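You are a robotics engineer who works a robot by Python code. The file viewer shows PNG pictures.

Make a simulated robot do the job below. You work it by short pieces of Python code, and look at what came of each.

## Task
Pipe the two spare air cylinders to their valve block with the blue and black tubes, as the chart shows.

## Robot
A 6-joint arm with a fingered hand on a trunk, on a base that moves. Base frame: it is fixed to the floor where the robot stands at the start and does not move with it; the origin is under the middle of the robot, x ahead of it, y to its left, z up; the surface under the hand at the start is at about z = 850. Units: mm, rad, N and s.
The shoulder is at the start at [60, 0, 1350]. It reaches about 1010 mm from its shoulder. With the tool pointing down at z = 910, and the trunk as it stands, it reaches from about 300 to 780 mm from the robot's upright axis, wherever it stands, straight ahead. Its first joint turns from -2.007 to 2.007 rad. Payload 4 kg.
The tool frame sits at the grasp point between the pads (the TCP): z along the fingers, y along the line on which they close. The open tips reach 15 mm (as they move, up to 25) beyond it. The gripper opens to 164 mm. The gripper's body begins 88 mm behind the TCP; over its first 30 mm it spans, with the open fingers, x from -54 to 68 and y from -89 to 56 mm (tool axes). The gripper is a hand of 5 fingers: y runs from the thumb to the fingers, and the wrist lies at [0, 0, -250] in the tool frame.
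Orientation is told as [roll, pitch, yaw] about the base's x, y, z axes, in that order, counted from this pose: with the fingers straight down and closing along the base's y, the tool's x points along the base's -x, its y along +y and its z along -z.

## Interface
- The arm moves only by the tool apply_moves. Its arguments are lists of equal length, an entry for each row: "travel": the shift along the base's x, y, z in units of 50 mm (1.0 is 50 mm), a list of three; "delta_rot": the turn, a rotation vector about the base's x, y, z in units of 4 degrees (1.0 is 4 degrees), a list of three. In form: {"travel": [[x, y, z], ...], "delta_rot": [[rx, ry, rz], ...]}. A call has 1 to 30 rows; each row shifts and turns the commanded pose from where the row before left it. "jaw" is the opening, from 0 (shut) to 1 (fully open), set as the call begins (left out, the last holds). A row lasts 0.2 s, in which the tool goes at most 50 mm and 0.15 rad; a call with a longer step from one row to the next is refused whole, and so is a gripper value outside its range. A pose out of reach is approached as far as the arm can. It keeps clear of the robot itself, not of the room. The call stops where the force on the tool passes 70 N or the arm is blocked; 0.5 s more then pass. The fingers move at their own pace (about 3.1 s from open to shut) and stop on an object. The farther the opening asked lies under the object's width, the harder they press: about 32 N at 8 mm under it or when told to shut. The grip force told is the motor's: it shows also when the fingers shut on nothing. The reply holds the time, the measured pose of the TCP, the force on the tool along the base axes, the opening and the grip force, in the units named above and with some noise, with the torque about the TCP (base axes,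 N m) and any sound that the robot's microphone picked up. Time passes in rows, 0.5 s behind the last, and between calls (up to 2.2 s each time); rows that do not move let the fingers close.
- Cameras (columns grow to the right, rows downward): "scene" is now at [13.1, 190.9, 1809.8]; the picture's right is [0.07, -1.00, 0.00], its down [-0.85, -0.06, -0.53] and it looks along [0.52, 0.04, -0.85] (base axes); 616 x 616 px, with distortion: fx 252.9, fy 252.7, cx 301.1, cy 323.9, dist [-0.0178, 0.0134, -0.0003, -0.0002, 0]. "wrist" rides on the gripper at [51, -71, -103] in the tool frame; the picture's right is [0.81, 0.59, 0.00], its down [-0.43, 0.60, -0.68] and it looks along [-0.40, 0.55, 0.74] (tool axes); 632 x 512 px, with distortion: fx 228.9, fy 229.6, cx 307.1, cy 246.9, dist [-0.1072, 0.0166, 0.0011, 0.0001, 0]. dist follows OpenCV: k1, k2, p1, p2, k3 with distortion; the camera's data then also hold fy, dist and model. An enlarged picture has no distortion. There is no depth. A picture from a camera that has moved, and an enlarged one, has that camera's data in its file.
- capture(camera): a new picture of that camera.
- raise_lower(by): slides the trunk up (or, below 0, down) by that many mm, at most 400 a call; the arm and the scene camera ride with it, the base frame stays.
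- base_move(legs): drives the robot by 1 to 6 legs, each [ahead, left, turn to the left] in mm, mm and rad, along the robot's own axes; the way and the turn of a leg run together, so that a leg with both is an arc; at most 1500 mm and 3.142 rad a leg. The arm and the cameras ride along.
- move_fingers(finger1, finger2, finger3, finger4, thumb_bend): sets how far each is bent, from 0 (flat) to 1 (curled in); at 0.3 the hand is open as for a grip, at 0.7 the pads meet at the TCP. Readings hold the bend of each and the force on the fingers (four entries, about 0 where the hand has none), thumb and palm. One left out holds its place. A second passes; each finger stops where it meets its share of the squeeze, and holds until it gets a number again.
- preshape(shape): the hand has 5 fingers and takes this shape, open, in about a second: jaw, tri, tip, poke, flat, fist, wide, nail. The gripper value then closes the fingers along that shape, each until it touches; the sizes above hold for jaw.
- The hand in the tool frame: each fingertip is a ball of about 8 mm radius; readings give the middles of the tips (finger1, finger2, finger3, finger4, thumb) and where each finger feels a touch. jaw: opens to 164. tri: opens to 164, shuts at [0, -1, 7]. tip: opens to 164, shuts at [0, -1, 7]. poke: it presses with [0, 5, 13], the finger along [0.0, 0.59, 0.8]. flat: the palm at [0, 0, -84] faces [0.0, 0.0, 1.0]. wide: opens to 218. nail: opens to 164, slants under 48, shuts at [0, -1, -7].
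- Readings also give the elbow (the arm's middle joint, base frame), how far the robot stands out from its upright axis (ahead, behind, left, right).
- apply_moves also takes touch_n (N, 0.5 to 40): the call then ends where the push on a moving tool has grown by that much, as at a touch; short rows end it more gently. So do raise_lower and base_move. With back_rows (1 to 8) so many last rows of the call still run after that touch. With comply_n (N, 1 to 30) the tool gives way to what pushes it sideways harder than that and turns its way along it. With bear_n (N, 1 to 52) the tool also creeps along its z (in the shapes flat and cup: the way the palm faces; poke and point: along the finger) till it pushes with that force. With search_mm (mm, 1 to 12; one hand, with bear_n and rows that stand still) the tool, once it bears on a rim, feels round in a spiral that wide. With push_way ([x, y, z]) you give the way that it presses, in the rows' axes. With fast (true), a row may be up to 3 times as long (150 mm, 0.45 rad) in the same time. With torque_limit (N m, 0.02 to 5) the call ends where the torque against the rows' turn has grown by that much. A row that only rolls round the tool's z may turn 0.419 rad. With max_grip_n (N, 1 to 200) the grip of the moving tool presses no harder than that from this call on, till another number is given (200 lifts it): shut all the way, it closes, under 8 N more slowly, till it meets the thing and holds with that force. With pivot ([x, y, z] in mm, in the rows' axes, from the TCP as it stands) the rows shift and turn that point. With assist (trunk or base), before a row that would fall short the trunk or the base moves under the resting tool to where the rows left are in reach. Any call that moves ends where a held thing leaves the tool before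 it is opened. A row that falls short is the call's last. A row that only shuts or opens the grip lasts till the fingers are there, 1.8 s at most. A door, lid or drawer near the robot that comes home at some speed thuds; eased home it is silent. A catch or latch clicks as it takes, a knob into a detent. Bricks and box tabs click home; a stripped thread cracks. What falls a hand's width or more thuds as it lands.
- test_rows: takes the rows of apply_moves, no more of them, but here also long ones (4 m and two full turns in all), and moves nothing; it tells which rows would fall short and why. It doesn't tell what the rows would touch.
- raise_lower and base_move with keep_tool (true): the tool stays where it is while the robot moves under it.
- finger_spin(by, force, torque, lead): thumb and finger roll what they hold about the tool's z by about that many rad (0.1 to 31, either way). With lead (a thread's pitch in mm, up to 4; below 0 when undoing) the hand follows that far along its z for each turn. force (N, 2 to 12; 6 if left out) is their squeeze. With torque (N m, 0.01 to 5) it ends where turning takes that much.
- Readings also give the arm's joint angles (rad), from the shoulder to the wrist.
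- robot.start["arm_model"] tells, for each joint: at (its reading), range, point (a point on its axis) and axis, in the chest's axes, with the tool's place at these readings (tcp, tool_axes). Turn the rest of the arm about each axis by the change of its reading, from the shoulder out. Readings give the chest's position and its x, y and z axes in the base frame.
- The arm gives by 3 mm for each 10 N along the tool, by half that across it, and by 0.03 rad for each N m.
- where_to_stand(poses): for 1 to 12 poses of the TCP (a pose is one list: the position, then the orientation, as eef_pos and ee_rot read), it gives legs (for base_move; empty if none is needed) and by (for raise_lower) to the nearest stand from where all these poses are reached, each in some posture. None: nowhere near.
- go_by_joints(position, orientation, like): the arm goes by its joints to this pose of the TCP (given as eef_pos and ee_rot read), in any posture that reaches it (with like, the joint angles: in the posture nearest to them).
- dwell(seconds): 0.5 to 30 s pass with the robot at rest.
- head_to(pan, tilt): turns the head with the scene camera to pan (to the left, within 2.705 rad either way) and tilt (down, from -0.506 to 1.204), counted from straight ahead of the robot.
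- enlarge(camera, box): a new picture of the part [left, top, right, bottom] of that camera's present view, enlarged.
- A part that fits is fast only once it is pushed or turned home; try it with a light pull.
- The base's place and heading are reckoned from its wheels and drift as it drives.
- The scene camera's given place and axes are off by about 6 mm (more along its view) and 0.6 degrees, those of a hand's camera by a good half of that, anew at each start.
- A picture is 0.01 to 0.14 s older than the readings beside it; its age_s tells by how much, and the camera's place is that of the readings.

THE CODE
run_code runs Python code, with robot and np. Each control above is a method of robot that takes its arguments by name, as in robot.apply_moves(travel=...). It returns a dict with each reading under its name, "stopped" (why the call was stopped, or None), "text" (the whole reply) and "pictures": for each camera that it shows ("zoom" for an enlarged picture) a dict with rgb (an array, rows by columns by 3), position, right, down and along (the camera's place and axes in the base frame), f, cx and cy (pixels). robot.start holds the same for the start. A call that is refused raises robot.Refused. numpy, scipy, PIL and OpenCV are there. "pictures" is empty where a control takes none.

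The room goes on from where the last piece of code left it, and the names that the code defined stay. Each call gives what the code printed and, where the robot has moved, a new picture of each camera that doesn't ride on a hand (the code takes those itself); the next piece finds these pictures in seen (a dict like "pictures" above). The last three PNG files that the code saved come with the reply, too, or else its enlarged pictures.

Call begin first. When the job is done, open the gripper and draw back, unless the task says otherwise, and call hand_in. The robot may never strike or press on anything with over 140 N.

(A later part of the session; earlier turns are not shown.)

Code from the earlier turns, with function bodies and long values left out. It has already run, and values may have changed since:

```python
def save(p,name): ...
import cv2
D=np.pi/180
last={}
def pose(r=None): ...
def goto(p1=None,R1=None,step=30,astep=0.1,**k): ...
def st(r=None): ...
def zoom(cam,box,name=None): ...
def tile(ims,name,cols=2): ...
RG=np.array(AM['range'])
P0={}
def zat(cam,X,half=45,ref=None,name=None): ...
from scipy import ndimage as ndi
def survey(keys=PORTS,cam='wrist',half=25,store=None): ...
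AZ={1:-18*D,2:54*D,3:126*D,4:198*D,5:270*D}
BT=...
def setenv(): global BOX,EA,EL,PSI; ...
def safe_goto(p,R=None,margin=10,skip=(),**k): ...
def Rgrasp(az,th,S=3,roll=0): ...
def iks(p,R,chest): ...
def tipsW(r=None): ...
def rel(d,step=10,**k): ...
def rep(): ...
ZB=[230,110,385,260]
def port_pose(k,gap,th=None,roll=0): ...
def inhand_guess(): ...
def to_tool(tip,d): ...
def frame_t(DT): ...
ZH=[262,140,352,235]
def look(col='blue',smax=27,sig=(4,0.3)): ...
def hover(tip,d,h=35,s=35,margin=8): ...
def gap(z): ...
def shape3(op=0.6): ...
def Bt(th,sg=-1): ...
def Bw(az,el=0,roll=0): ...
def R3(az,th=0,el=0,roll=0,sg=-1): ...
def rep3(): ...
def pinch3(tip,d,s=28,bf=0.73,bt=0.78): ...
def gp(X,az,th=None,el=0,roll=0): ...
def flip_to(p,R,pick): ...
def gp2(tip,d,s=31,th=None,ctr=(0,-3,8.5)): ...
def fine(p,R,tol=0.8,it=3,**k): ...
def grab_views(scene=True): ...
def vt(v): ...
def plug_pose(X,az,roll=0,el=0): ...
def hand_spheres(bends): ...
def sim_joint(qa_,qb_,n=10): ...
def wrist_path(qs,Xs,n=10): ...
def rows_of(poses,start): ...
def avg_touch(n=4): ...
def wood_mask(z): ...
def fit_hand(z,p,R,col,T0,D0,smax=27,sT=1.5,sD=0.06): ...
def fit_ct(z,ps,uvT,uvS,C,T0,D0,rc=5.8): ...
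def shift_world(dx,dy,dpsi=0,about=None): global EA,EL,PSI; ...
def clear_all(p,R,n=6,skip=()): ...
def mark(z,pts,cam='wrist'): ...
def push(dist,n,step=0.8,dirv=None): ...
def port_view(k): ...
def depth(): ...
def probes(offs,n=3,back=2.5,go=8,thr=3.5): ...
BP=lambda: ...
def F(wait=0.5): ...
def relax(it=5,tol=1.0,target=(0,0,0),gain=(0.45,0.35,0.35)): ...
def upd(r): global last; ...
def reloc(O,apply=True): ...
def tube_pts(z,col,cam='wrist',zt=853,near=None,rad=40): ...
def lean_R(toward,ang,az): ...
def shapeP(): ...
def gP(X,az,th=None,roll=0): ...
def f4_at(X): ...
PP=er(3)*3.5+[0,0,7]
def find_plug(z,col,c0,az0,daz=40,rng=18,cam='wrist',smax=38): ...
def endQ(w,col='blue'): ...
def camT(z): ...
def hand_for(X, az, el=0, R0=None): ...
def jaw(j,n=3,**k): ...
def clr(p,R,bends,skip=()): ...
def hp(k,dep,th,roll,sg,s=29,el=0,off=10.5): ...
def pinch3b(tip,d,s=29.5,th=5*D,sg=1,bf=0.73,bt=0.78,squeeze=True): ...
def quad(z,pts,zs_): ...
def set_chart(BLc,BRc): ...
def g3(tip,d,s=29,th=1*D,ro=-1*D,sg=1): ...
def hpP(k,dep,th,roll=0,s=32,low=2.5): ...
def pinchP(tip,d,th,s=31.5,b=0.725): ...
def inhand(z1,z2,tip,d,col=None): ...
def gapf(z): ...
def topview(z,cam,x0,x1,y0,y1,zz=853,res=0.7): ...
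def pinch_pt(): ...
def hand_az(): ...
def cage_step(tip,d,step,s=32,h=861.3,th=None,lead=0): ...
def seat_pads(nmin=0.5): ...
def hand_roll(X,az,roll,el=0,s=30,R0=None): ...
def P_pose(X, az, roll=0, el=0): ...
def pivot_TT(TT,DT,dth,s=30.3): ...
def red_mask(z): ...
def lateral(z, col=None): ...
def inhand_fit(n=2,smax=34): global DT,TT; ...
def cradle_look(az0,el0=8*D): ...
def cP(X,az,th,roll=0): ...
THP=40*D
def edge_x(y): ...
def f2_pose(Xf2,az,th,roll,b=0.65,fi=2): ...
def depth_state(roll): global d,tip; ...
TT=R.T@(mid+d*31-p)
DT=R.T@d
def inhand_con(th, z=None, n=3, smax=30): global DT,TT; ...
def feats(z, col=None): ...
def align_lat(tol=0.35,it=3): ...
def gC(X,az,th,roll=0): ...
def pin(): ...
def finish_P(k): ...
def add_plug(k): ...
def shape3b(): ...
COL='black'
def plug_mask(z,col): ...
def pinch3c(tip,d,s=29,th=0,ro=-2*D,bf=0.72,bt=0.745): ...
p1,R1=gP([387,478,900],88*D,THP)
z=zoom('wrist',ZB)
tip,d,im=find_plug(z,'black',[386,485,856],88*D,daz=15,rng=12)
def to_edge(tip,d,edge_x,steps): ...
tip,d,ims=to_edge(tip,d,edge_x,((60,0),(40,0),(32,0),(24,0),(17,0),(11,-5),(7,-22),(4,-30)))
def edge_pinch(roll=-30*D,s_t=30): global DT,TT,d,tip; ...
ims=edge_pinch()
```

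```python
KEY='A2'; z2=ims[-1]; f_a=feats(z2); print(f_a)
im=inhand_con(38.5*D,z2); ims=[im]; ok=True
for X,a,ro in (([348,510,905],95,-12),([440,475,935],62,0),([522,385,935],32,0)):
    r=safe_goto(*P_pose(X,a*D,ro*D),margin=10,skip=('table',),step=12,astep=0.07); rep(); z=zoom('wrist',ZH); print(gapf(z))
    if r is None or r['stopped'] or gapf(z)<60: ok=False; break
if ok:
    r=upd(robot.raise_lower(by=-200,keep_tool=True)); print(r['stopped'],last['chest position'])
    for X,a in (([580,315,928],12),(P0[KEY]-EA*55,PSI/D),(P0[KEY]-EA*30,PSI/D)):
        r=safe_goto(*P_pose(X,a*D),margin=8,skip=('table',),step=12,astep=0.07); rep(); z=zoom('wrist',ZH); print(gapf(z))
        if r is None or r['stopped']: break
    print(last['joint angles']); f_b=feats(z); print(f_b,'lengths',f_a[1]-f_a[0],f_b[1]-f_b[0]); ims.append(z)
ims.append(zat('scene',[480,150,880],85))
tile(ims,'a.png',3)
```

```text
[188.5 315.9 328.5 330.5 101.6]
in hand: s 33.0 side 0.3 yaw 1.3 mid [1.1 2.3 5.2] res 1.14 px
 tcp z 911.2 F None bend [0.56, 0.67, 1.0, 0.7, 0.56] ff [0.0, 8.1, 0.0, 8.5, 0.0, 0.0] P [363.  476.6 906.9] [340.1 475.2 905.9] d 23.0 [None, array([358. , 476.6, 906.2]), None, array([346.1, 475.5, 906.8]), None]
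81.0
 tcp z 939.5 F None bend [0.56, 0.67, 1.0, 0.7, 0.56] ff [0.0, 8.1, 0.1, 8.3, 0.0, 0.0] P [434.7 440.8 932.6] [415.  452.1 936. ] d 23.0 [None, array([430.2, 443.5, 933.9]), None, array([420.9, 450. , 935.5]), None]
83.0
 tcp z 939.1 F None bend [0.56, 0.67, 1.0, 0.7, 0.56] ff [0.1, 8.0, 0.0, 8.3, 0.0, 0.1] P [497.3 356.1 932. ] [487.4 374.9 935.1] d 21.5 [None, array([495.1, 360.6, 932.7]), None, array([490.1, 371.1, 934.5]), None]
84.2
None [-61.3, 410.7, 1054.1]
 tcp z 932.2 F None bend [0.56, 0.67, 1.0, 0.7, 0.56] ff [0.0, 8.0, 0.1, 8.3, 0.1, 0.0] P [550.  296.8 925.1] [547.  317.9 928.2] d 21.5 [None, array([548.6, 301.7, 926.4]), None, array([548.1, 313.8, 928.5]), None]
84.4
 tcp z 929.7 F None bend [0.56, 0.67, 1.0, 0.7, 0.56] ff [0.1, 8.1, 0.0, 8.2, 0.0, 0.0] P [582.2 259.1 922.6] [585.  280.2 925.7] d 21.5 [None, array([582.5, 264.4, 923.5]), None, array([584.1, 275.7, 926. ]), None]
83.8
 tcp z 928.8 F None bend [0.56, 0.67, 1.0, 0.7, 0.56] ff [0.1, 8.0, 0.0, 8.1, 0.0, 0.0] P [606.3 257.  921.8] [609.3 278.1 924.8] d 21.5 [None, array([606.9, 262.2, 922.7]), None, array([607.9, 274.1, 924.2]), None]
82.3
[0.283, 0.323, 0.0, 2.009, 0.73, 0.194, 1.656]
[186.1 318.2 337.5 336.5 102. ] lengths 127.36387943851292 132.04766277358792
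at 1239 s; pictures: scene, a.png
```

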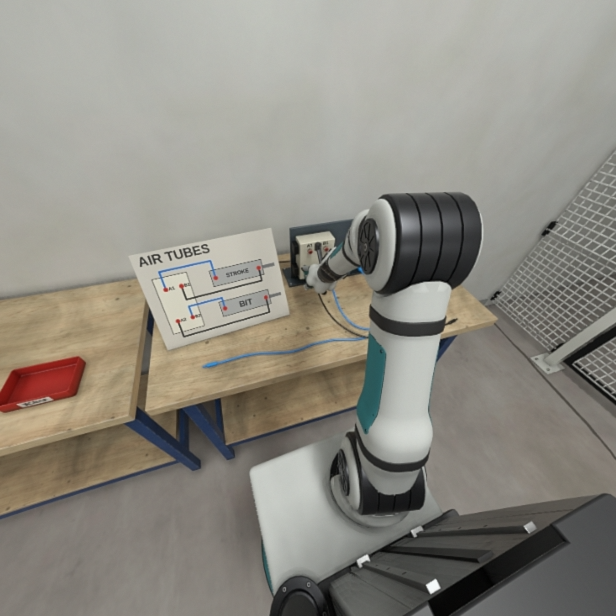

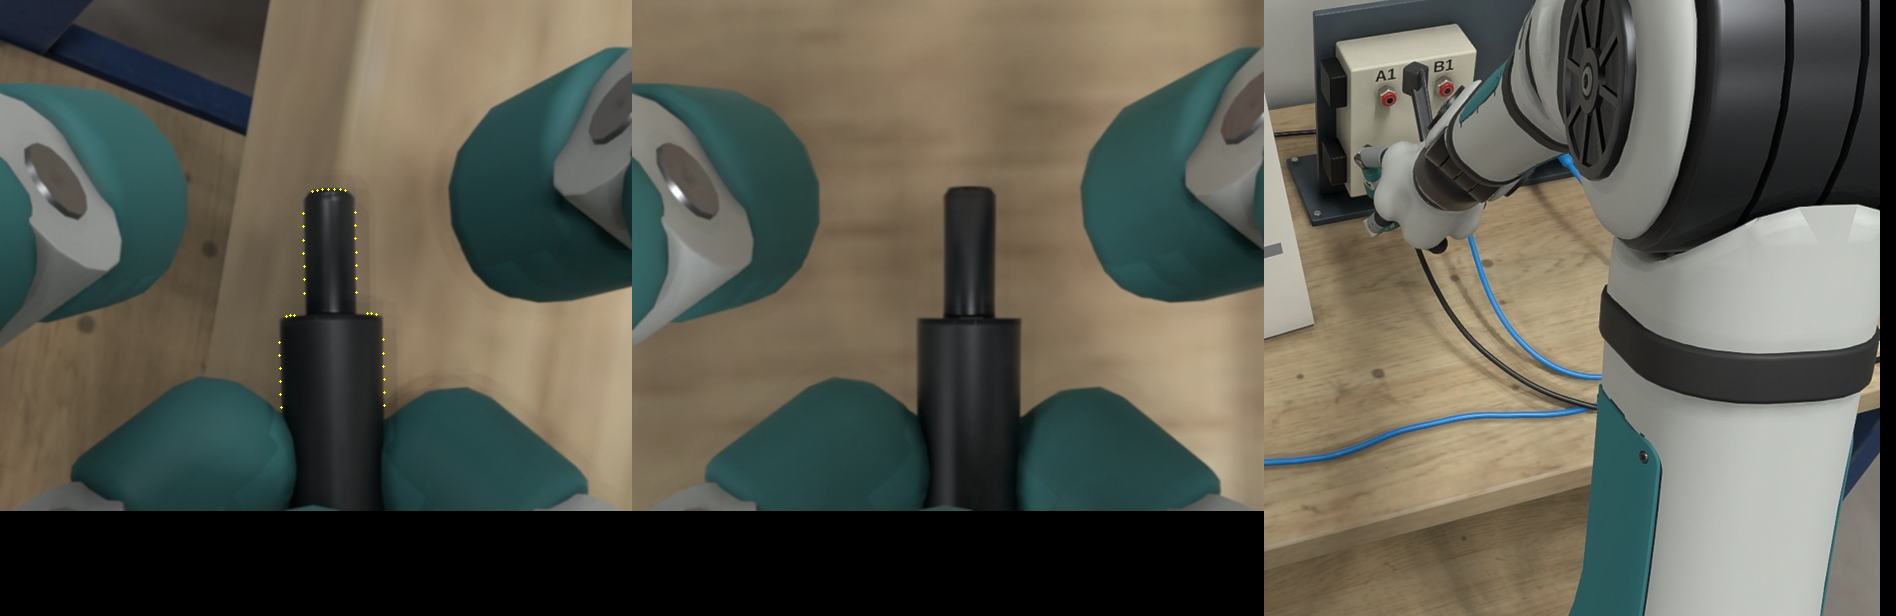

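```python
def plug_comp(z,col):
    m=plug_mask(z,col); lab,n=ndi.label(m); ks,c=np.unique(lab[330:400,290:370],return_counts=True); c[ks==0]=0; return lab==ks[c.argmax()]
def lateral(z,col=None):
    col=col or COL; rm=red_mask(z); lab,n=ndi.label(rm); k=1+np.argmax(ndi.sum(rm,lab,range(1,n+1))); rm=ndi.binary_fill_holes(lab==k)
    rows=np.nonzero(rm.any(1))[0]; W=np.array([[v,np.nonzero(rm[v])[0].min(),np.nonzero(rm[v])[0].max()] for v in rows]); wmax=(W[:,2]-W[:,1]).max(); W=W[W[:,2]-W[:,1]>=wmax-3]
    uc=0.5*(W[:,1]+W[:,2]).mean(); vc=W[:,0].mean()
    m=plug_comp(z,col); m[:int(vc)+20]=False; wd=m.sum(1); top=np.nonzero(wd>25)[0].min(); sh=top+np.argmax(wd[top:]>80)
    C=np.array([[v,np.nonzero(m[v])[0].mean()] for v in list(range(top+14,sh-6))+list(range(sh+12,sh+60)) if wd[v]>25]); a=np.polyfit(C[:,0],C[:,1],1)
    sw=np.median(wd[sh+12:sh+50]); globals()['GAPMM']=(sh-vc)*12/sw-3.2
    print('collar u %.1f v %.1f w %d | tip u %.1f v %d slope %.1f sleeve w %.1f  shoulder to face %.1f mm'%(uc,vc,wmax+1,np.polyval(a,top),top,np.degrees(-a[0]),sw,GAPMM))
    if wmax<100: return 0.
    return (uc-np.polyval(a,vc))*12/sw
_ic=inhand_con
def inhand_avg(th,n=4):
    T=[]
    for i in range(n):
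        upd(robot.apply_moves(travel=[[0,0,0]],delta_rot=[[0,0,0]])); T.append([last['touch'][1],last['touch'][3]])
    T=np.mean(T,0); last['touch'][1]=list(T[0]); last['touch'][3]=list(T[1]); return inhand_con(th)
im=inhand_avg(32*D,3)
upd(robot.move_fingers(finger1=0.58,thumb_bend=0.58)); print([clr(*P_pose(P0[KEY]+EA*dep,PSI),last['bend']) for dep in (5,9,11)])
fine(*P_pose(P0[KEY]-EA*4,PSI),it=2)
z=align_lat(); p,R=pose(); e=BP()@(p+R@TT-P0[KEY]); print(e)
if abs(e[2]-0.3)>0.5: rel([0,0,0.3-e[2]])
push(9,3.0,0.7); z1=zoom('wrist',ZH); lateral(z1); print(F())
tile([im,z,z1],'a.png',3)
```

```text
in hand: s 32.7 side -0.3 yaw -0.2 mid [0.9 2.  5.5] res 1.35 px
[(2.7, 'fitA2', 'f1.2'), (1.2, 'block', 'f1.1'), (-0.8, 'block', 'f1.1')]
collar u 339.5 v 106.0 w 130 | tip u 336.7 v 186 slope 0.3 sleeve w 101.0  shoulder to face 22.1 mm
  right by 0.29
[-4.2  0.4  0.2]
push: tip [2.2 0.7 1.1] F [-1.9  0.3 -0.9] ff [0.0, 8.5, 0.0, 8.7, 0.1, 0.1] stopped in row 13: the force on the tool []
collar u 345.5 v 177.0 w 126 | tip u 335.1 v 197 slope -0.3 sleeve w 101.0  shoulder to face 14.5 mm
[-1.  -0.1 -0.2]
at 1247 s; pictures: scene, a.png
```

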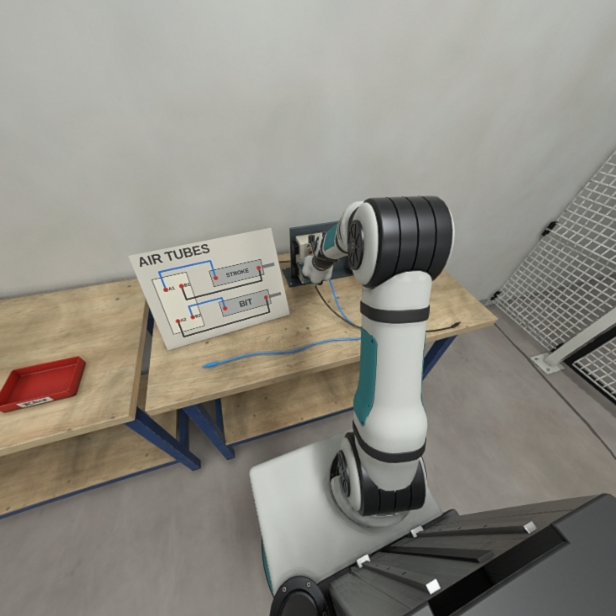

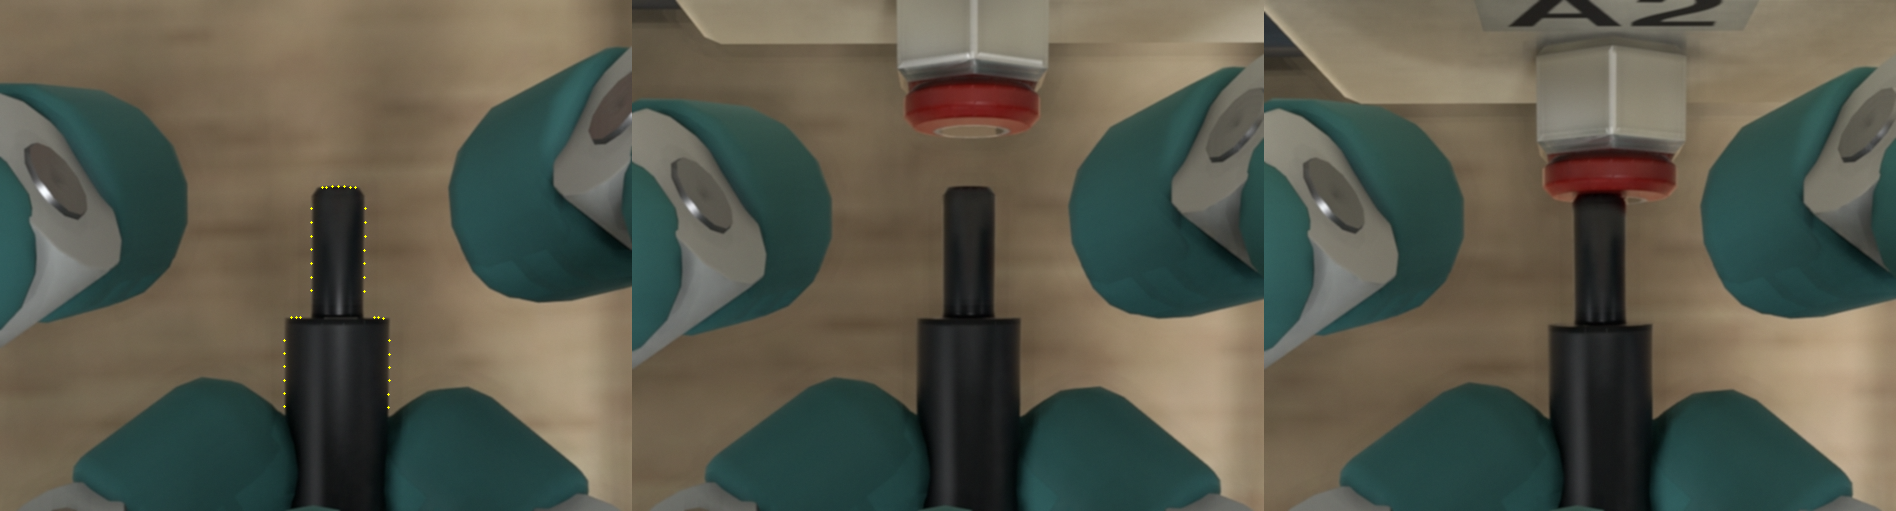

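```python
zc=zoom('wrist',[288,148,333,193]); print(last['joint angles'])
rel(-EA*2.6-EL*1.1+[0,0,-0.7]); z=align_lat(0.4); p,R=pose(); print(BP()@(p+R@TT-P0[KEY]))
push(6,3.0,0.6); z1=zoom('wrist',ZH); lateral(z1); print(F())
tile([zc,z,z1,zoom('wrist',[288,148,333,193])],'a.png',2)
```

```text
[0.257, 0.421, 0.0, 1.813, 0.269, 0.363, 2.103]
collar u 336.9 v 167.5 w 129 | tip u 334.3 v 194 slope -0.5 sleeve w 101.0  shoulder to face 15.2 mm
  right by 0.34
[ 0.5  0.3 -0.4]
push: tip [6.2 1.4 0.6] F [-1.4 -0.3 -0.7] ff [0.1, 8.6, 0.0, 8.7, 0.0, 0.0]  []
collar u 339.6 v 211.5 w 127 | tip u 339.5 v 239 slope 0.8 sleeve w 100.0  shoulder to face 10.5 mm
[-2.3 -0.3 -0.5]
at 1251 s; pictures: scene, a.png
```

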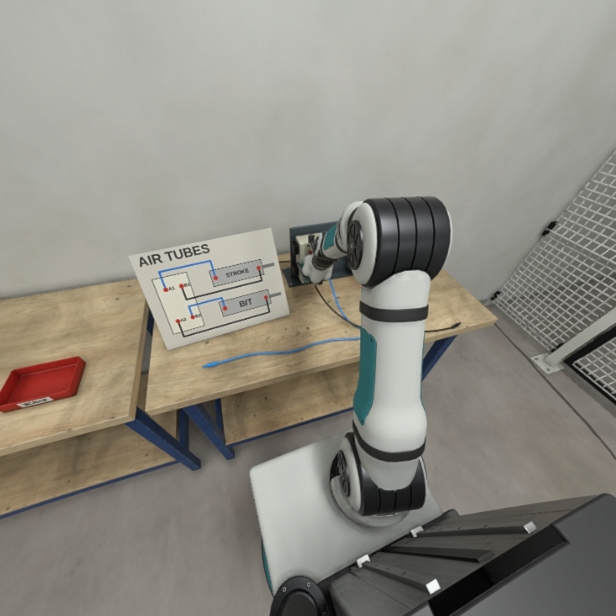

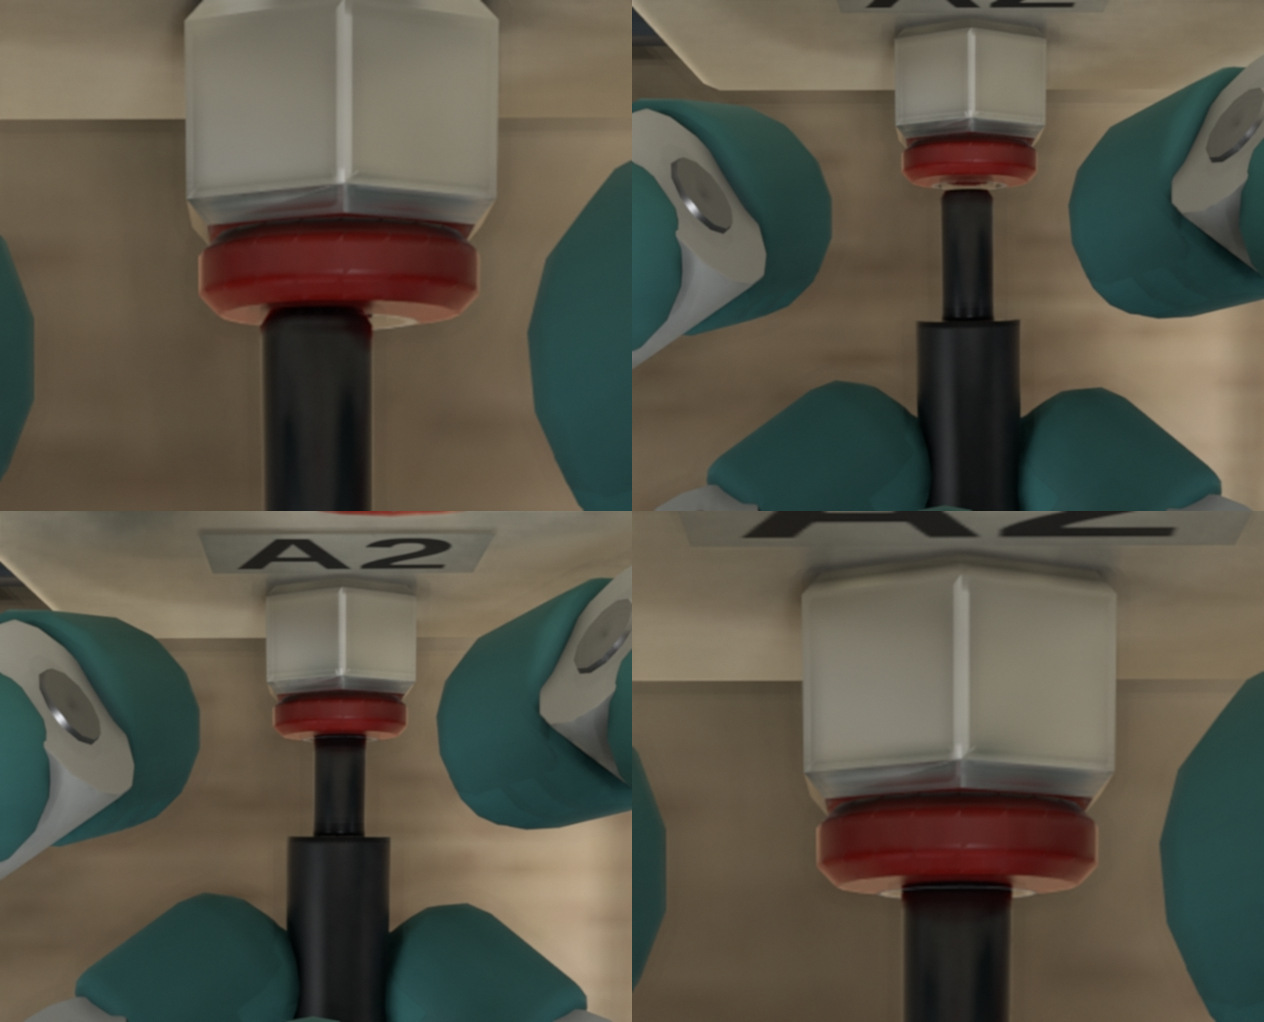

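```python
upd(robot.move_fingers(finger1=0.59,thumb_bend=0.59))
for i in range(3):
    r=push(2.5,4.0,0.6); f=F(); z=zoom('wrist',ZH); lateral(z); print('  F',f,last['finger forces'],pin())
    if GAPMM<7.3 or f[0]<-7: break
ims=[z]
def to_cone(zoff=-3.0):
    relax(4,tol=0.9); z=zoom('wrist',ZH); lateral(z); g=GAPMM; e=pin(); print('pinch',e,'gap',g)
    upd(robot.move_fingers(finger2=0.66,finger4=0.66,finger1=0.578,thumb_bend=0.578))
    Xn=P0[KEY]+BP().T@np.array([-(g+29.0)+1.0,0.5*e[1],zoff+2.7]); p1,R1=gC(Xn,PSI,43*D)
    fine(p1,R1,it=2); z1=zoom('wrist',ZH); print('pads',BP()@(pinch_pt()-P0[KEY]),F(),last['joint angles']); return [z,z1]
if GAPMM<8.5: ims+=to_cone()
tile(ims,'a.png',3)
```

```text
push: tip [ 7.7 -0.3 -1.8] F [-4.2  0.2 -0.3] ff [0.0, 9.4, 0.0, 9.5, 0.0, 0.1]  []
collar u 341.6 v 221.5 w 119 | tip u 341.5 v 246 slope 1.0 sleeve w 100.0  shoulder to face 10.5 mm
  F [-4.3  0.3 -0.5] [0.1, 9.4, 0.0, 9.5, 0.1, 0.1] [-25.8  -0.1  -2.1]
push: tip [10.   0.2 -1.5] F [-5.6 -0.   0.1] ff [0.0, 9.9, 0.0, 10.0, 0.0, 0.1]  []
collar u 413.2 v 17.5 w 438 | tip u 341.9 v 258 slope 1.1 sleeve w 100.0  shoulder to face 36.1 mm
  F [-6.3 -0.6 -0.4] [0.1, 9.7, 0.1, 9.9, 0.0, 0.0] [-24.3   0.2  -2.5]
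push: tip [11.2  1.3 -1.5] F [-5.4 -1.1 -0.3] ff [0.0, 9.3, 0.0, 9.6, 0.1, 0.1]  []
collar u 407.5 v 105.0 w 441 | tip u 339.7 v 279 slope 0.6 sleeve w 99.0  shoulder to face 25.8 mm
  F [-6.  -0.1 -0.5] [0.0, 9.2, 0.0, 9.7, 0.1, 0.0] [-23.7   1.1  -2.4]
at 1257 s; pictures: scene, a.png
```

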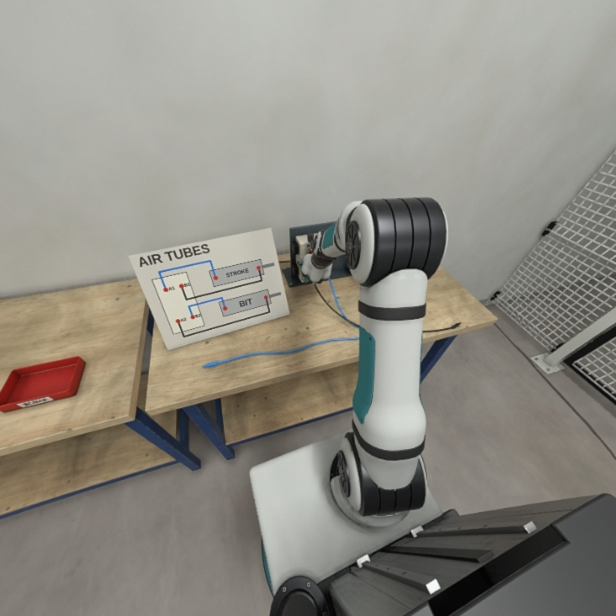

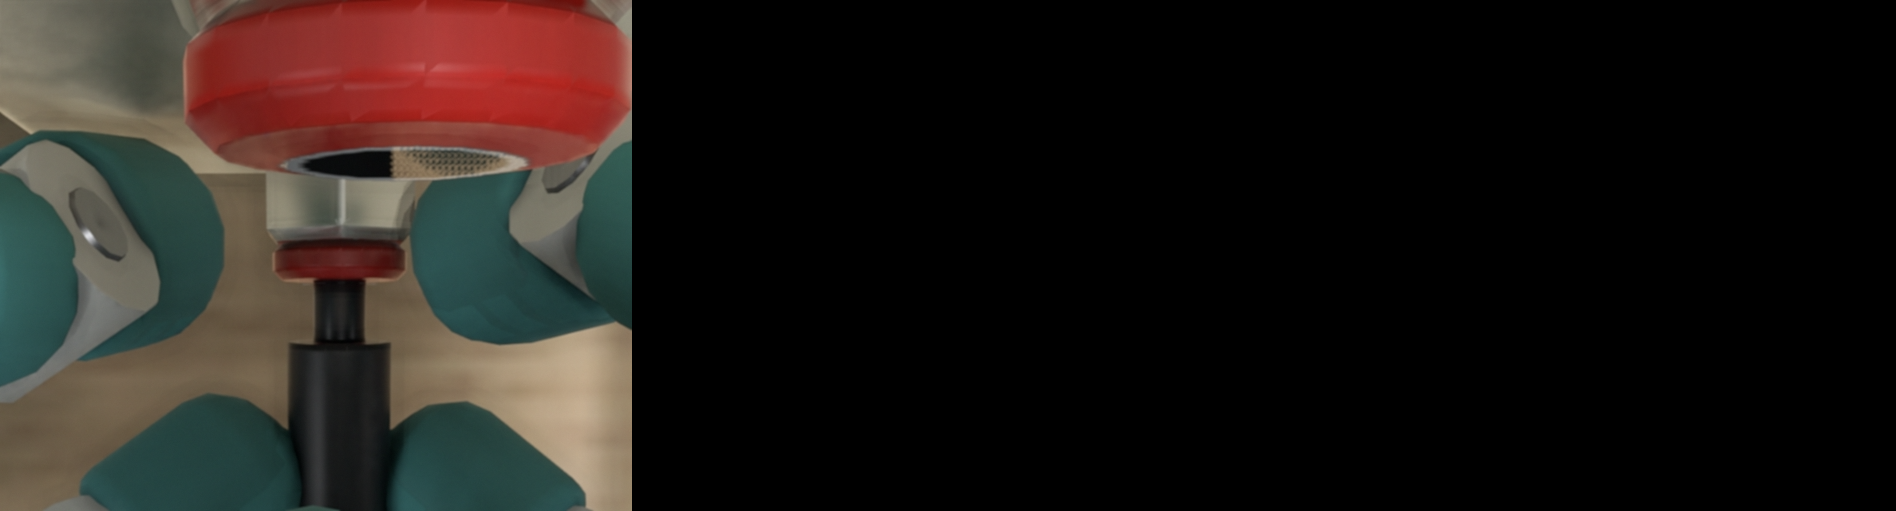

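```python
_rm=red_mask
def red_mask(z):
    m=_rm(z); lab,n=ndi.label(m)
    for k,s in enumerate(ndi.find_objects(lab)):
        if s[1].stop-s[1].start>185 or s[0].start==0 and s[0].stop<25: m[lab==k+1]=False
    return m
def to_cone(g,zoff=-3.0):
    relax(4,tol=0.9); e=pin(); print('pinch',e)
    upd(robot.move_fingers(finger2=0.66,finger4=0.66,finger1=0.578,thumb_bend=0.578)); z=zoom('wrist',ZH)
    Xn=P0[KEY]+BP().T@np.array([-(g+29.0)+1.0,0.5*e[1],zoff+2.7]); p1,R1=gC(Xn,PSI,43*D)
    fine(p1,R1,it=2); z1=zoom('wrist',ZH); print('pads',BP()@(pinch_pt()-P0[KEY]),F(),last['joint angles']); return [z,z1]
ims=to_cone(7.5)
tile(ims,'a.png',2)
```

```text
F [-5.7 -0.1  0. ] depth 11.3
F [-3.3 -0.4 -0.2] depth 10.1
F [-1.3  0.5 -0.5] depth 10.3
F [ 0.3 -0.9 -0.4] depth 9.1
pinch [-24.   -0.4  -2. ]
pads [-37.5   0.3  -1.1] [-0.1 -0.4  0.1] [0.283, 0.374, 0.0, 1.97, 1.185, 0.155, 1.18]
at 1264 s; pictures: scene, a.png
```

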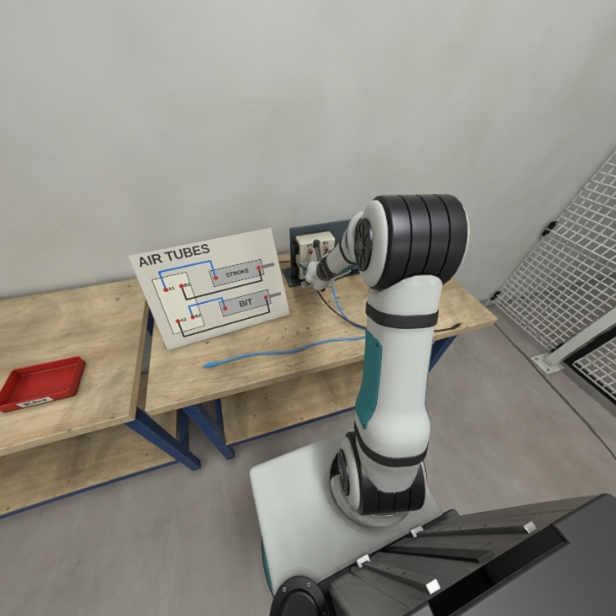

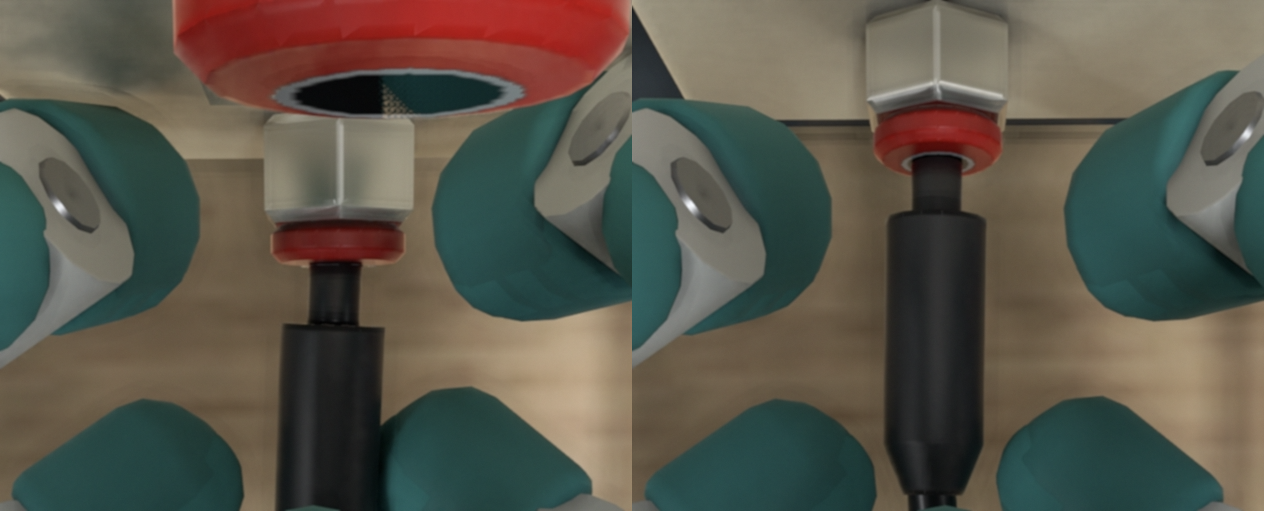

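```python
rel([0,0,-3.0]); print('pads',BP()@(pinch_pt()-P0[KEY]))
upd(robot.move_fingers(finger2=0.76,finger4=0.76)); rep(); z0=zoom('wrist',ZH); print(F(),'pinch',pin(),'pads',BP()@(pinch_pt()-P0[KEY]),gapf(z0))
tile([z0],'a.png',1)
```

```text
pads [-37.3  -0.3  -5.8]
 tcp z 927.0 F [-1.23, 0.4, -0.1] bend [0.57, 0.7, 1.0, 0.7, 0.57] ff [0.0, 8.5, 0.0, 7.8, 0.0, 0.0] P [632.7 257.3 922. ] [634.1 277.  923.3] d 19.7 [None, array([634.5, 262.1, 924.3]), None, array([635.6, 272.1, 924. ]), None]
[-1.9 -0.3  0. ] pinch [-35.    0.3  -0.4] pads [-37.1   0.1  -1.8] 44.6
at 1267 s; pictures: scene, a.png
```

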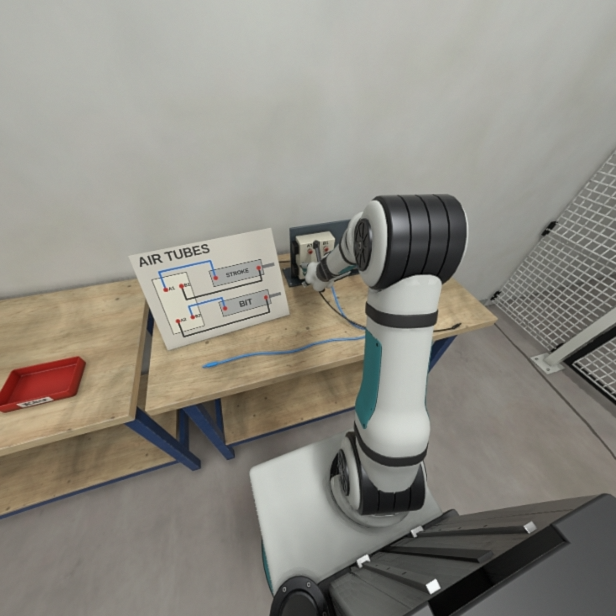

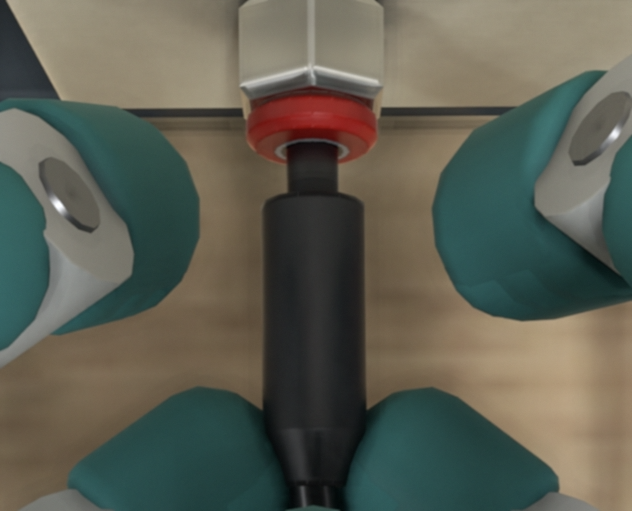

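```python
def push_home():
    ims=[]
    for i in range(8):
        r=push(3.8,6.5,0.6,dirv=EA+np.array([0,0,0.12])); snap='snap' in r['text']; f=F(); snap|='snap' in last['text']; z=zoom('wrist',ZH); ims.append(cv2.resize(z['rgb'],None,fx=0.6,fy=0.6)); e=pin(); print('  F',f,last['finger forces'],'pinch',e)
        if snap or f[0]<-22 or e is None: break
        if abs(f[1])>1.5 or abs(f[2])>1.5: rel(BP().T@np.clip(f*[0,0.35,0.35],-1.5,1.5))
    return snap,ims
snap,ims=push_home(); print(snap)
if snap: ims+=[cv2.resize(z['rgb'],None,fx=0.6,fy=0.6) for z in finish_P(KEY)]
tile(ims,'a.png',4)
```

```text
push: tip [-2.9 -3.2  3.6] F [-6.6 -0.4 -0.8] ff [0.0, 10.8, 0.0, 10.1, 0.0, 0.0]  []
  F [-6.7 -0.8  0. ] [0.0, 10.8, 0.1, 10.0, 0.0, 0.0] pinch [-34.4  -1.2  -1.4]
push: tip [-1.7 -2.7  4.8] F [-10.3   0.3   0.6] ff [0.1, 12.0, 0.0, 10.8, 0.1, 0.0]  []
  F [-10.2  -0.5  -0.2] [0.1, 12.5, 0.1, 10.9, 0.0, 0.0] pinch [-33.8  -0.1  -1.3]
push: tip [ 0.2 -2.3  5.1] F [-14.1   0.2   0.4] ff [0.1, 13.5, 0.0, 11.5, 0.0, 0.0]  []
  F [-13.7  -1.2   0. ] [0.0, 13.5, 0.1, 11.4, 0.0, 0.0] pinch [-32.4   0.5  -1.8]
   >> ['heard: snap']
push: tip [ 5.2 -1.8  5.8] F [-12.3  -1.5  -0.5] ff [0.0, 12.9, 0.0, 10.4, 0.0, 0.1]  ['heard: snap']
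  F [-12.   -1.4  -1.9] [0.0, 12.8, 0.1, 10.4, 0.1, 0.1] pinch [-28.3   0.9  -1.6]
True
F [-11.8  -1.4  -1.2] depth 5.3
F [-4.8  0.  -1.9] depth 3.0
F [-1.6  0.4 -2.1] depth 2.7
F [-0.9 -0.8 -1.7] depth 2.5
pads [-32.   -0.8  -4.8]
clear (5.1, 'block', 'f1.2')
grip [-22.3   0.1   0. ] [-2.6 -0.4  0.3] [0.0, 8.8, 0.0, 8.1, 0.1, 0.1]
pull [ 2.5  0.2 -0.2] [-22.5  -0.3   1.5]
pull [ 6.3  0.  -0.3] [-24.6   0.9   0.6]
F [ 6.2 -0.8  0.2] depth 6.6
F [1.6 0.1 0.2] depth 7.9
at 1292 s; pictures: scene, a.png
```

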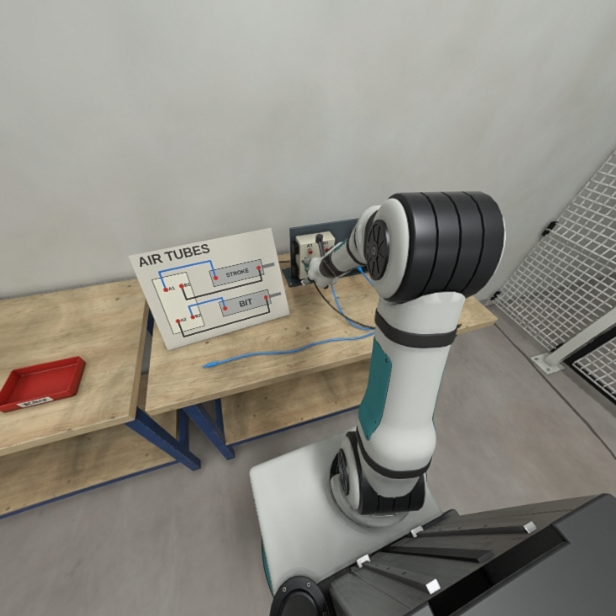

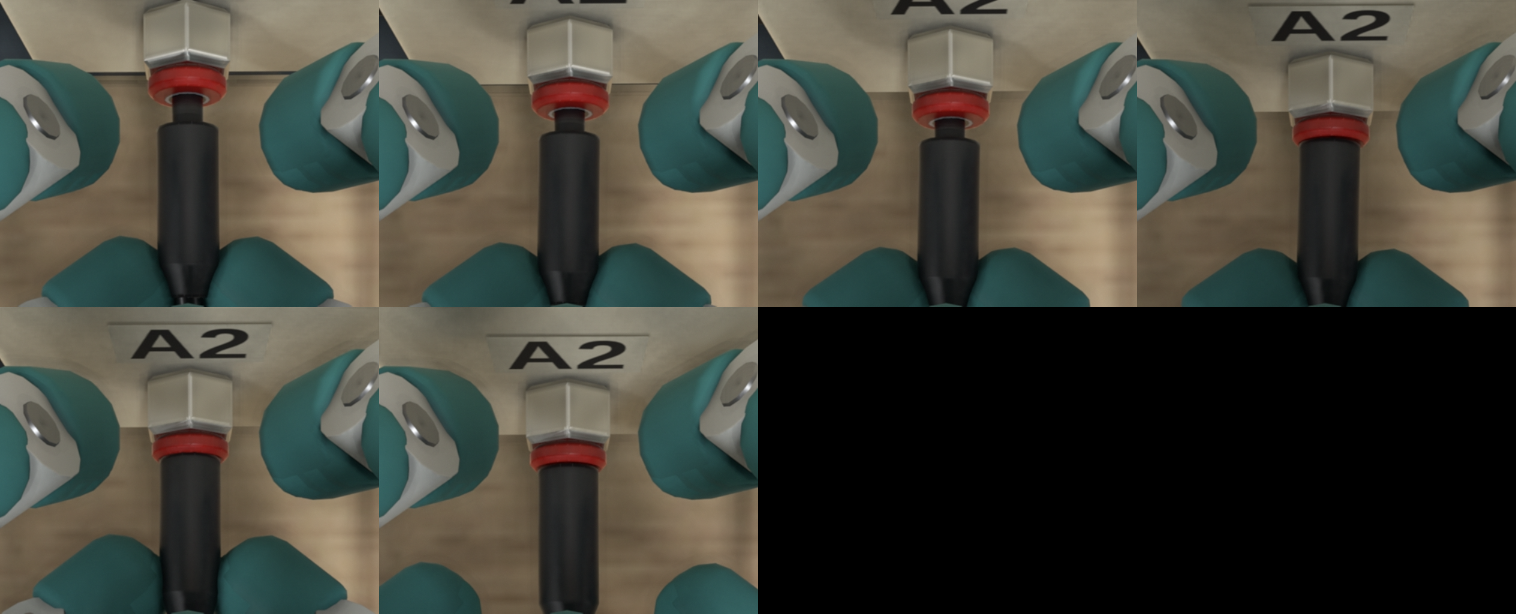

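```python
add_plug('A2'); print(np.round(RG,2))
r=safe_goto(np.array([500,280,1030.]),margin=8,skip=('table',))
r=upd(robot.raise_lower(by=200,keep_tool=True))
r=safe_goto(np.array([430,400,1080.]),Rgrasp(0,10*D),margin=10,skip=('table',)); print(last['joint angles'])
r=upd(robot.base_move(legs=[[-6,-720,0]])); print(r['stopped'],last['robot x, y, heading'],last['eef_pos'])
upd(robot.head_to(pan=0.25,tilt=0.85))
tile([topview(zoom('scene',[100,200,400,450]),'scene',270,700,-380,330,res=1.0)],'a.png',1)
```

```text
[[-1.9  1.9]
 [-0.3  2.7]
 [ 0.   0. ]
 [ 0.   2.6]
 [-2.9  2.9]
 [-1.4  1.4]
 [-3.   3. ]]
NOT MOVED: would fall short: row 1, 2 (row 1: the arm can't take that pose from this posture; short by 22.0 mm and 0.087 rad; another posture of the arm reaches the last pose; with assist the robot looks for a place from which the rows are in reach)
fingertips at the last pose, as now bent (base frame): [[459.0, 380.0, 1079.0], [423.0, 375.0, 1074.0], [442.0, 400.0, 1130.0], [423.0, 425.0, 1074.0], [459.0, 421.0, 1080.0]]
[0.347, 0.349, 0.0, 2.382, 2.599, 0.37, -0.318]
None [-67.8, -314.4, 0.0] [498.8, -441.1, 1030.5]
at 1304 s; pictures: scene, a.png
```

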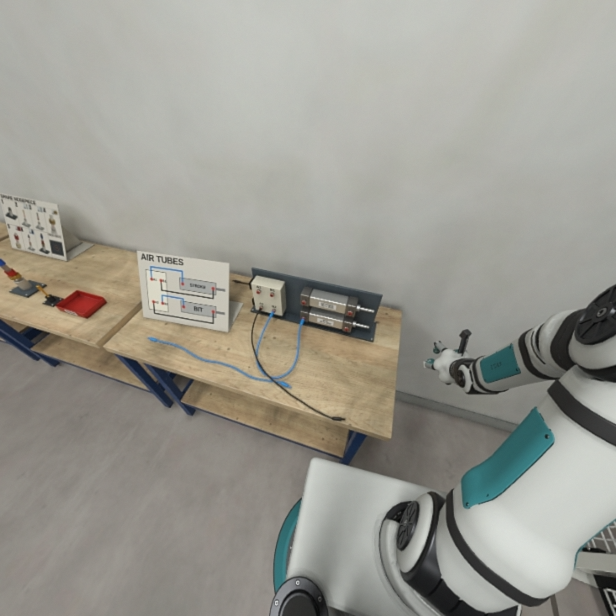

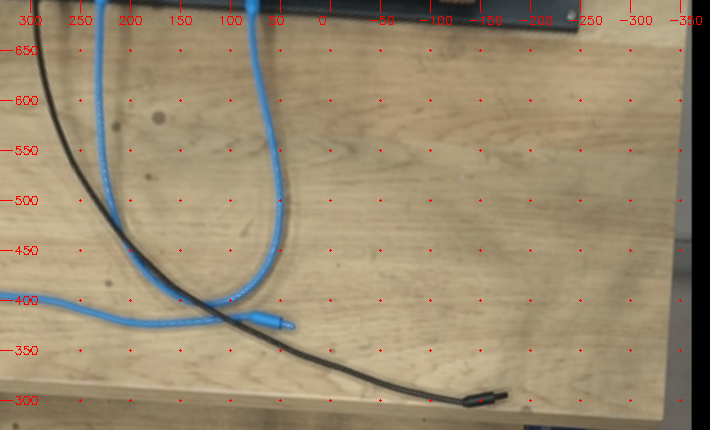

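```python
O=[]; print(survey(keys=['A1','B1','SL','SR','BR'],cam='scene',half=12,store=O)); reloc(O)
seq=[gP([300,-145,900],-84*D,40*D,0),gP([297,-145,856],-90*D,40*D,30*D),gP([400,-190,905],-62*D,38*D),gP([520,-160,920],-25*D,36*D),gP(P0['BR']-EA*60,PSI,33*D),gP(P0['BR']-EA*25,PSI,33*D),gP(P0['BR']-EA*30,PSI,43*D)]
for by in (0,-100,-200):
    ch=(np.array(last['chest position'])+[0,0,by],np.array(last['chest axes']).T); print('chest z',ch[0][2])
    for p_,R_ in seq: print('   ',np.round(iks(p_,R_,ch),2).tolist())
tile([zat('scene',[305,-150,856],22)],'a.png',1)
```

```text
['A1', 'B1', 'SL', 'SR', 'BR']
reloc [-1.6 -7.1  0.3  0. ] res [ 0.1 -0.1  0.2  0.  -0.1 -0.1 -0.1  0.2 -0.1 -0.1]
chest z 1250.8
    [[-0.84, 0.79, 2.04, -0.63, 0.93, -0.91], [-0.84, 0.79, 2.04, 2.51, -0.93, 2.23]]
    [[-1.01, 0.94, 2.1, -1.02, 0.89, -0.01]]
    [[-0.65, 0.74, 2.1, -1.07, 0.76, -1.06], [-0.65, 0.74, 2.1, 2.07, -0.76, 2.08]]
    [[-0.49, 0.72, 2.05, -1.62, 0.49, -1.31], [-0.49, 0.72, 2.05, 1.52, -0.49, 1.84]]
    [[-0.41, 0.76, 1.89, -1.68, 0.26, -1.66], [-0.41, 0.76, 1.89, 1.46, -0.26, 1.48]]
    [[-0.38, 0.81, 1.78, -1.48, 0.24, -1.9], [-0.38, 0.81, 1.78, 1.67, -0.24, 1.24]]
    [[-0.42, 0.82, 1.88, -2.19, 0.41, -1.16], [-0.42, 0.82, 1.88, 0.95, -0.41, 1.98]]
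chest z 1150.8
    [[-0.84, 0.53, 2.12, -0.56, 1.08, -1.03], [-0.84, 0.53, 2.12, 2.58, -1.08, 2.11]]
    [[-1.01, 0.65, 2.23, -0.92, 0.99, -0.18], [-1.01, 0.65, 2.23, 2.22, -0.99, 2.96]]
    [[-0.65, 0.47, 2.17, -0.91, 0.87, -1.29], [-0.65, 0.47, 2.17, 2.23, -0.87, 1.86]]
    [[-0.49, 0.47, 2.1, -1.27, 0.52, -1.71], [-0.49, 0.47, 2.1, 1.87, -0.52, 1.43]]
    [[-0.41, 0.54, 1.93, -1.05, 0.3, -2.32], [-0.41, 0.54, 1.93, 2.09, -0.3, 0.83]]
    [[-0.38, 0.6, 1.82, -0.91, 0.31, -2.49], [-0.38, 0.6, 1.82, 2.23, -0.31, 0.65]]
    [[-0.42, 0.59, 1.95, -1.79, 0.34, -1.59], [-0.42, 0.59, 1.95, 1.35, -0.34, 1.55]]
chest z 1050.8
    [[-0.84, 0.3, 2.12, -0.52, 1.28, -1.16], [-0.84, 0.3, 2.12, 2.63, -1.28, 1.98]]
    [[-1.01, 0.36, 2.29, -0.82, 1.14, -0.38], [-1.01, 0.37, 2.29, 2.32, -1.14, 2.77]]
    [[-0.65, 0.24, 2.17, -0.79, 1.03, -1.5], [-0.65, 0.24, 2.17, 2.36, -1.03, 1.64]]
    [[-0.49, 0.26, 2.08, -0.95, 0.62, -2.09], [-0.49, 0.26, 2.08, 2.2, -0.62, 1.05]]
    [[-0.41, 0.35, 1.9, -0.64, 0.44, -2.76], [-0.41, 0.35, 1.9, 2.5, -0.44, 0.38]]
    [[-0.38, 0.43, 1.79, -0.57, 0.46, -2.85], [-0.38, 0.43, 1.79, 2.57, -0.46, 0.29]]
    [[-0.42, 0.39, 1.94, -1.21, 0.35, -2.21], [-0.42, 0.39, 1.94, 1.93, -0.35, 0.93]]
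at 1304 s; pictures: a.png
```

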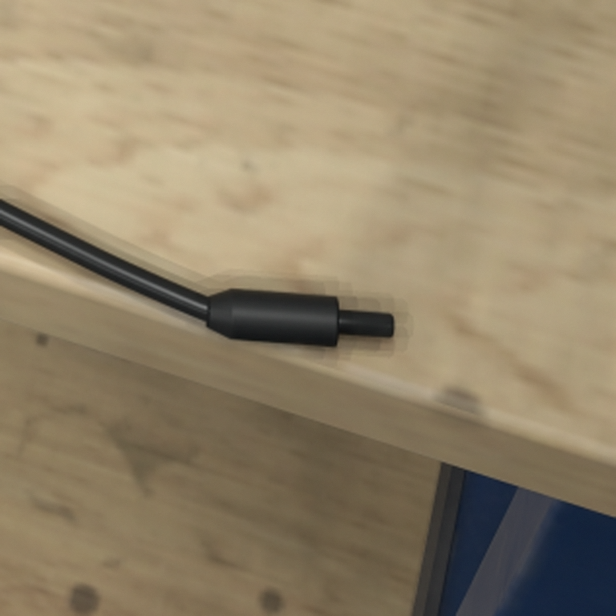

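```python
import inspect
names=[k for k,v in globals().items() if callable(v) and getattr(v,'__module__',None) in (None,'__main__','builtins') or inspect.isfunction(v)]
st()
s=robot.capture(camera='scene')['pictures']['scene']; save(s,'a.png')
z=zat('scene',[330,-140,853],55,s); 
tv=topview(z,'scene',230,480,-300,-20,res=0.45)
w=robot.capture(camera='wrist')['pictures']['wrist']
tile([tv,z],'b.png'); save(w,'c.png')
print({k:np.round(v,1) for k,v in P0.items()}); print(BOX.keys()); print(BOX['table']); print(BT, AZ, PP)
```

```text
pos [499.3, -440.0, 1030.9] rot [-0.642, 0.412, 1.995] F [-1.5, 0.0, -0.7] op 25.9 g 0.2 ff [0.0, 0.0, 0.1, 0.0, 0.0, 0.0] q [0.346, 0.347, 0.0, 2.384, 2.608, 0.365, -0.326] 
{'A1': array([ 670. ,  258.4, 1018.9]), 'B1': array([ 664.5,  197.3, 1020. ]), 'A2': array([668.7, 257.3, 924.5]), 'B2': array([664.6, 197.5, 924.5]), 'SL': array([ 657.4,   61.3, 1018.7]), 'BL': array([657.3,  60.9, 922.5]), 'BR': array([ 644.3, -124.7,  924.4]), 'blkTFR': array([ 689.4,  170.3, 1039.6]), 'blkTBR': array([ 745.1,  167.4, 1037.9]), 'blkBFR': array([689.3, 170.5, 882.1]), 'blkTFL': array([ 696.7,  300.6, 1040.7]), 'panelTL': array([ 753.9,  312.8, 1071.9]), 'SR': array([ 644.8, -125.3, 1018.3])}
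dict_keys(['block', 'cyl', 'rods', 'panel', 'pbase', 'fitA1', 'fitB1', 'fitA2', 'fitB2', 'fitSL', 'fitBL', 'fitSR', 'fitBR', 'table', 'wall', 'chart', 'chartbase', 'chartgus', 'plugBL', 'plugB2', 'plugA2'])
(array([645.2, 241.6, 830. ]), array([[ 1. ,  0.1,  0. ],
       [-0.1,  1. ,  0. ],
       [ 0. ,  0. ,  1. ]]), array([330., 595.,  20.]))
[[  0.  118.  -10. ]
 [  0.1 114.5  -7. ]
 [  0.3  89.5   6.7]
 [  0.5  49.2   7. ]
 [  0.7   8.    7. ]
 [  0.8  -9.   -8.6]
 [  0.9 -17.7 -27.3]
 [  1.  -21.  -47. ]] {1: -0.3141592653589793, 2: 0.9424777960769379, 3: 2.199114857512855, 4: 3.4557519189487724, 5: 4.71238898038469} [-2.1  2.8  7. ]
at 1304 s; pictures: a.png, b.png, c.png
```

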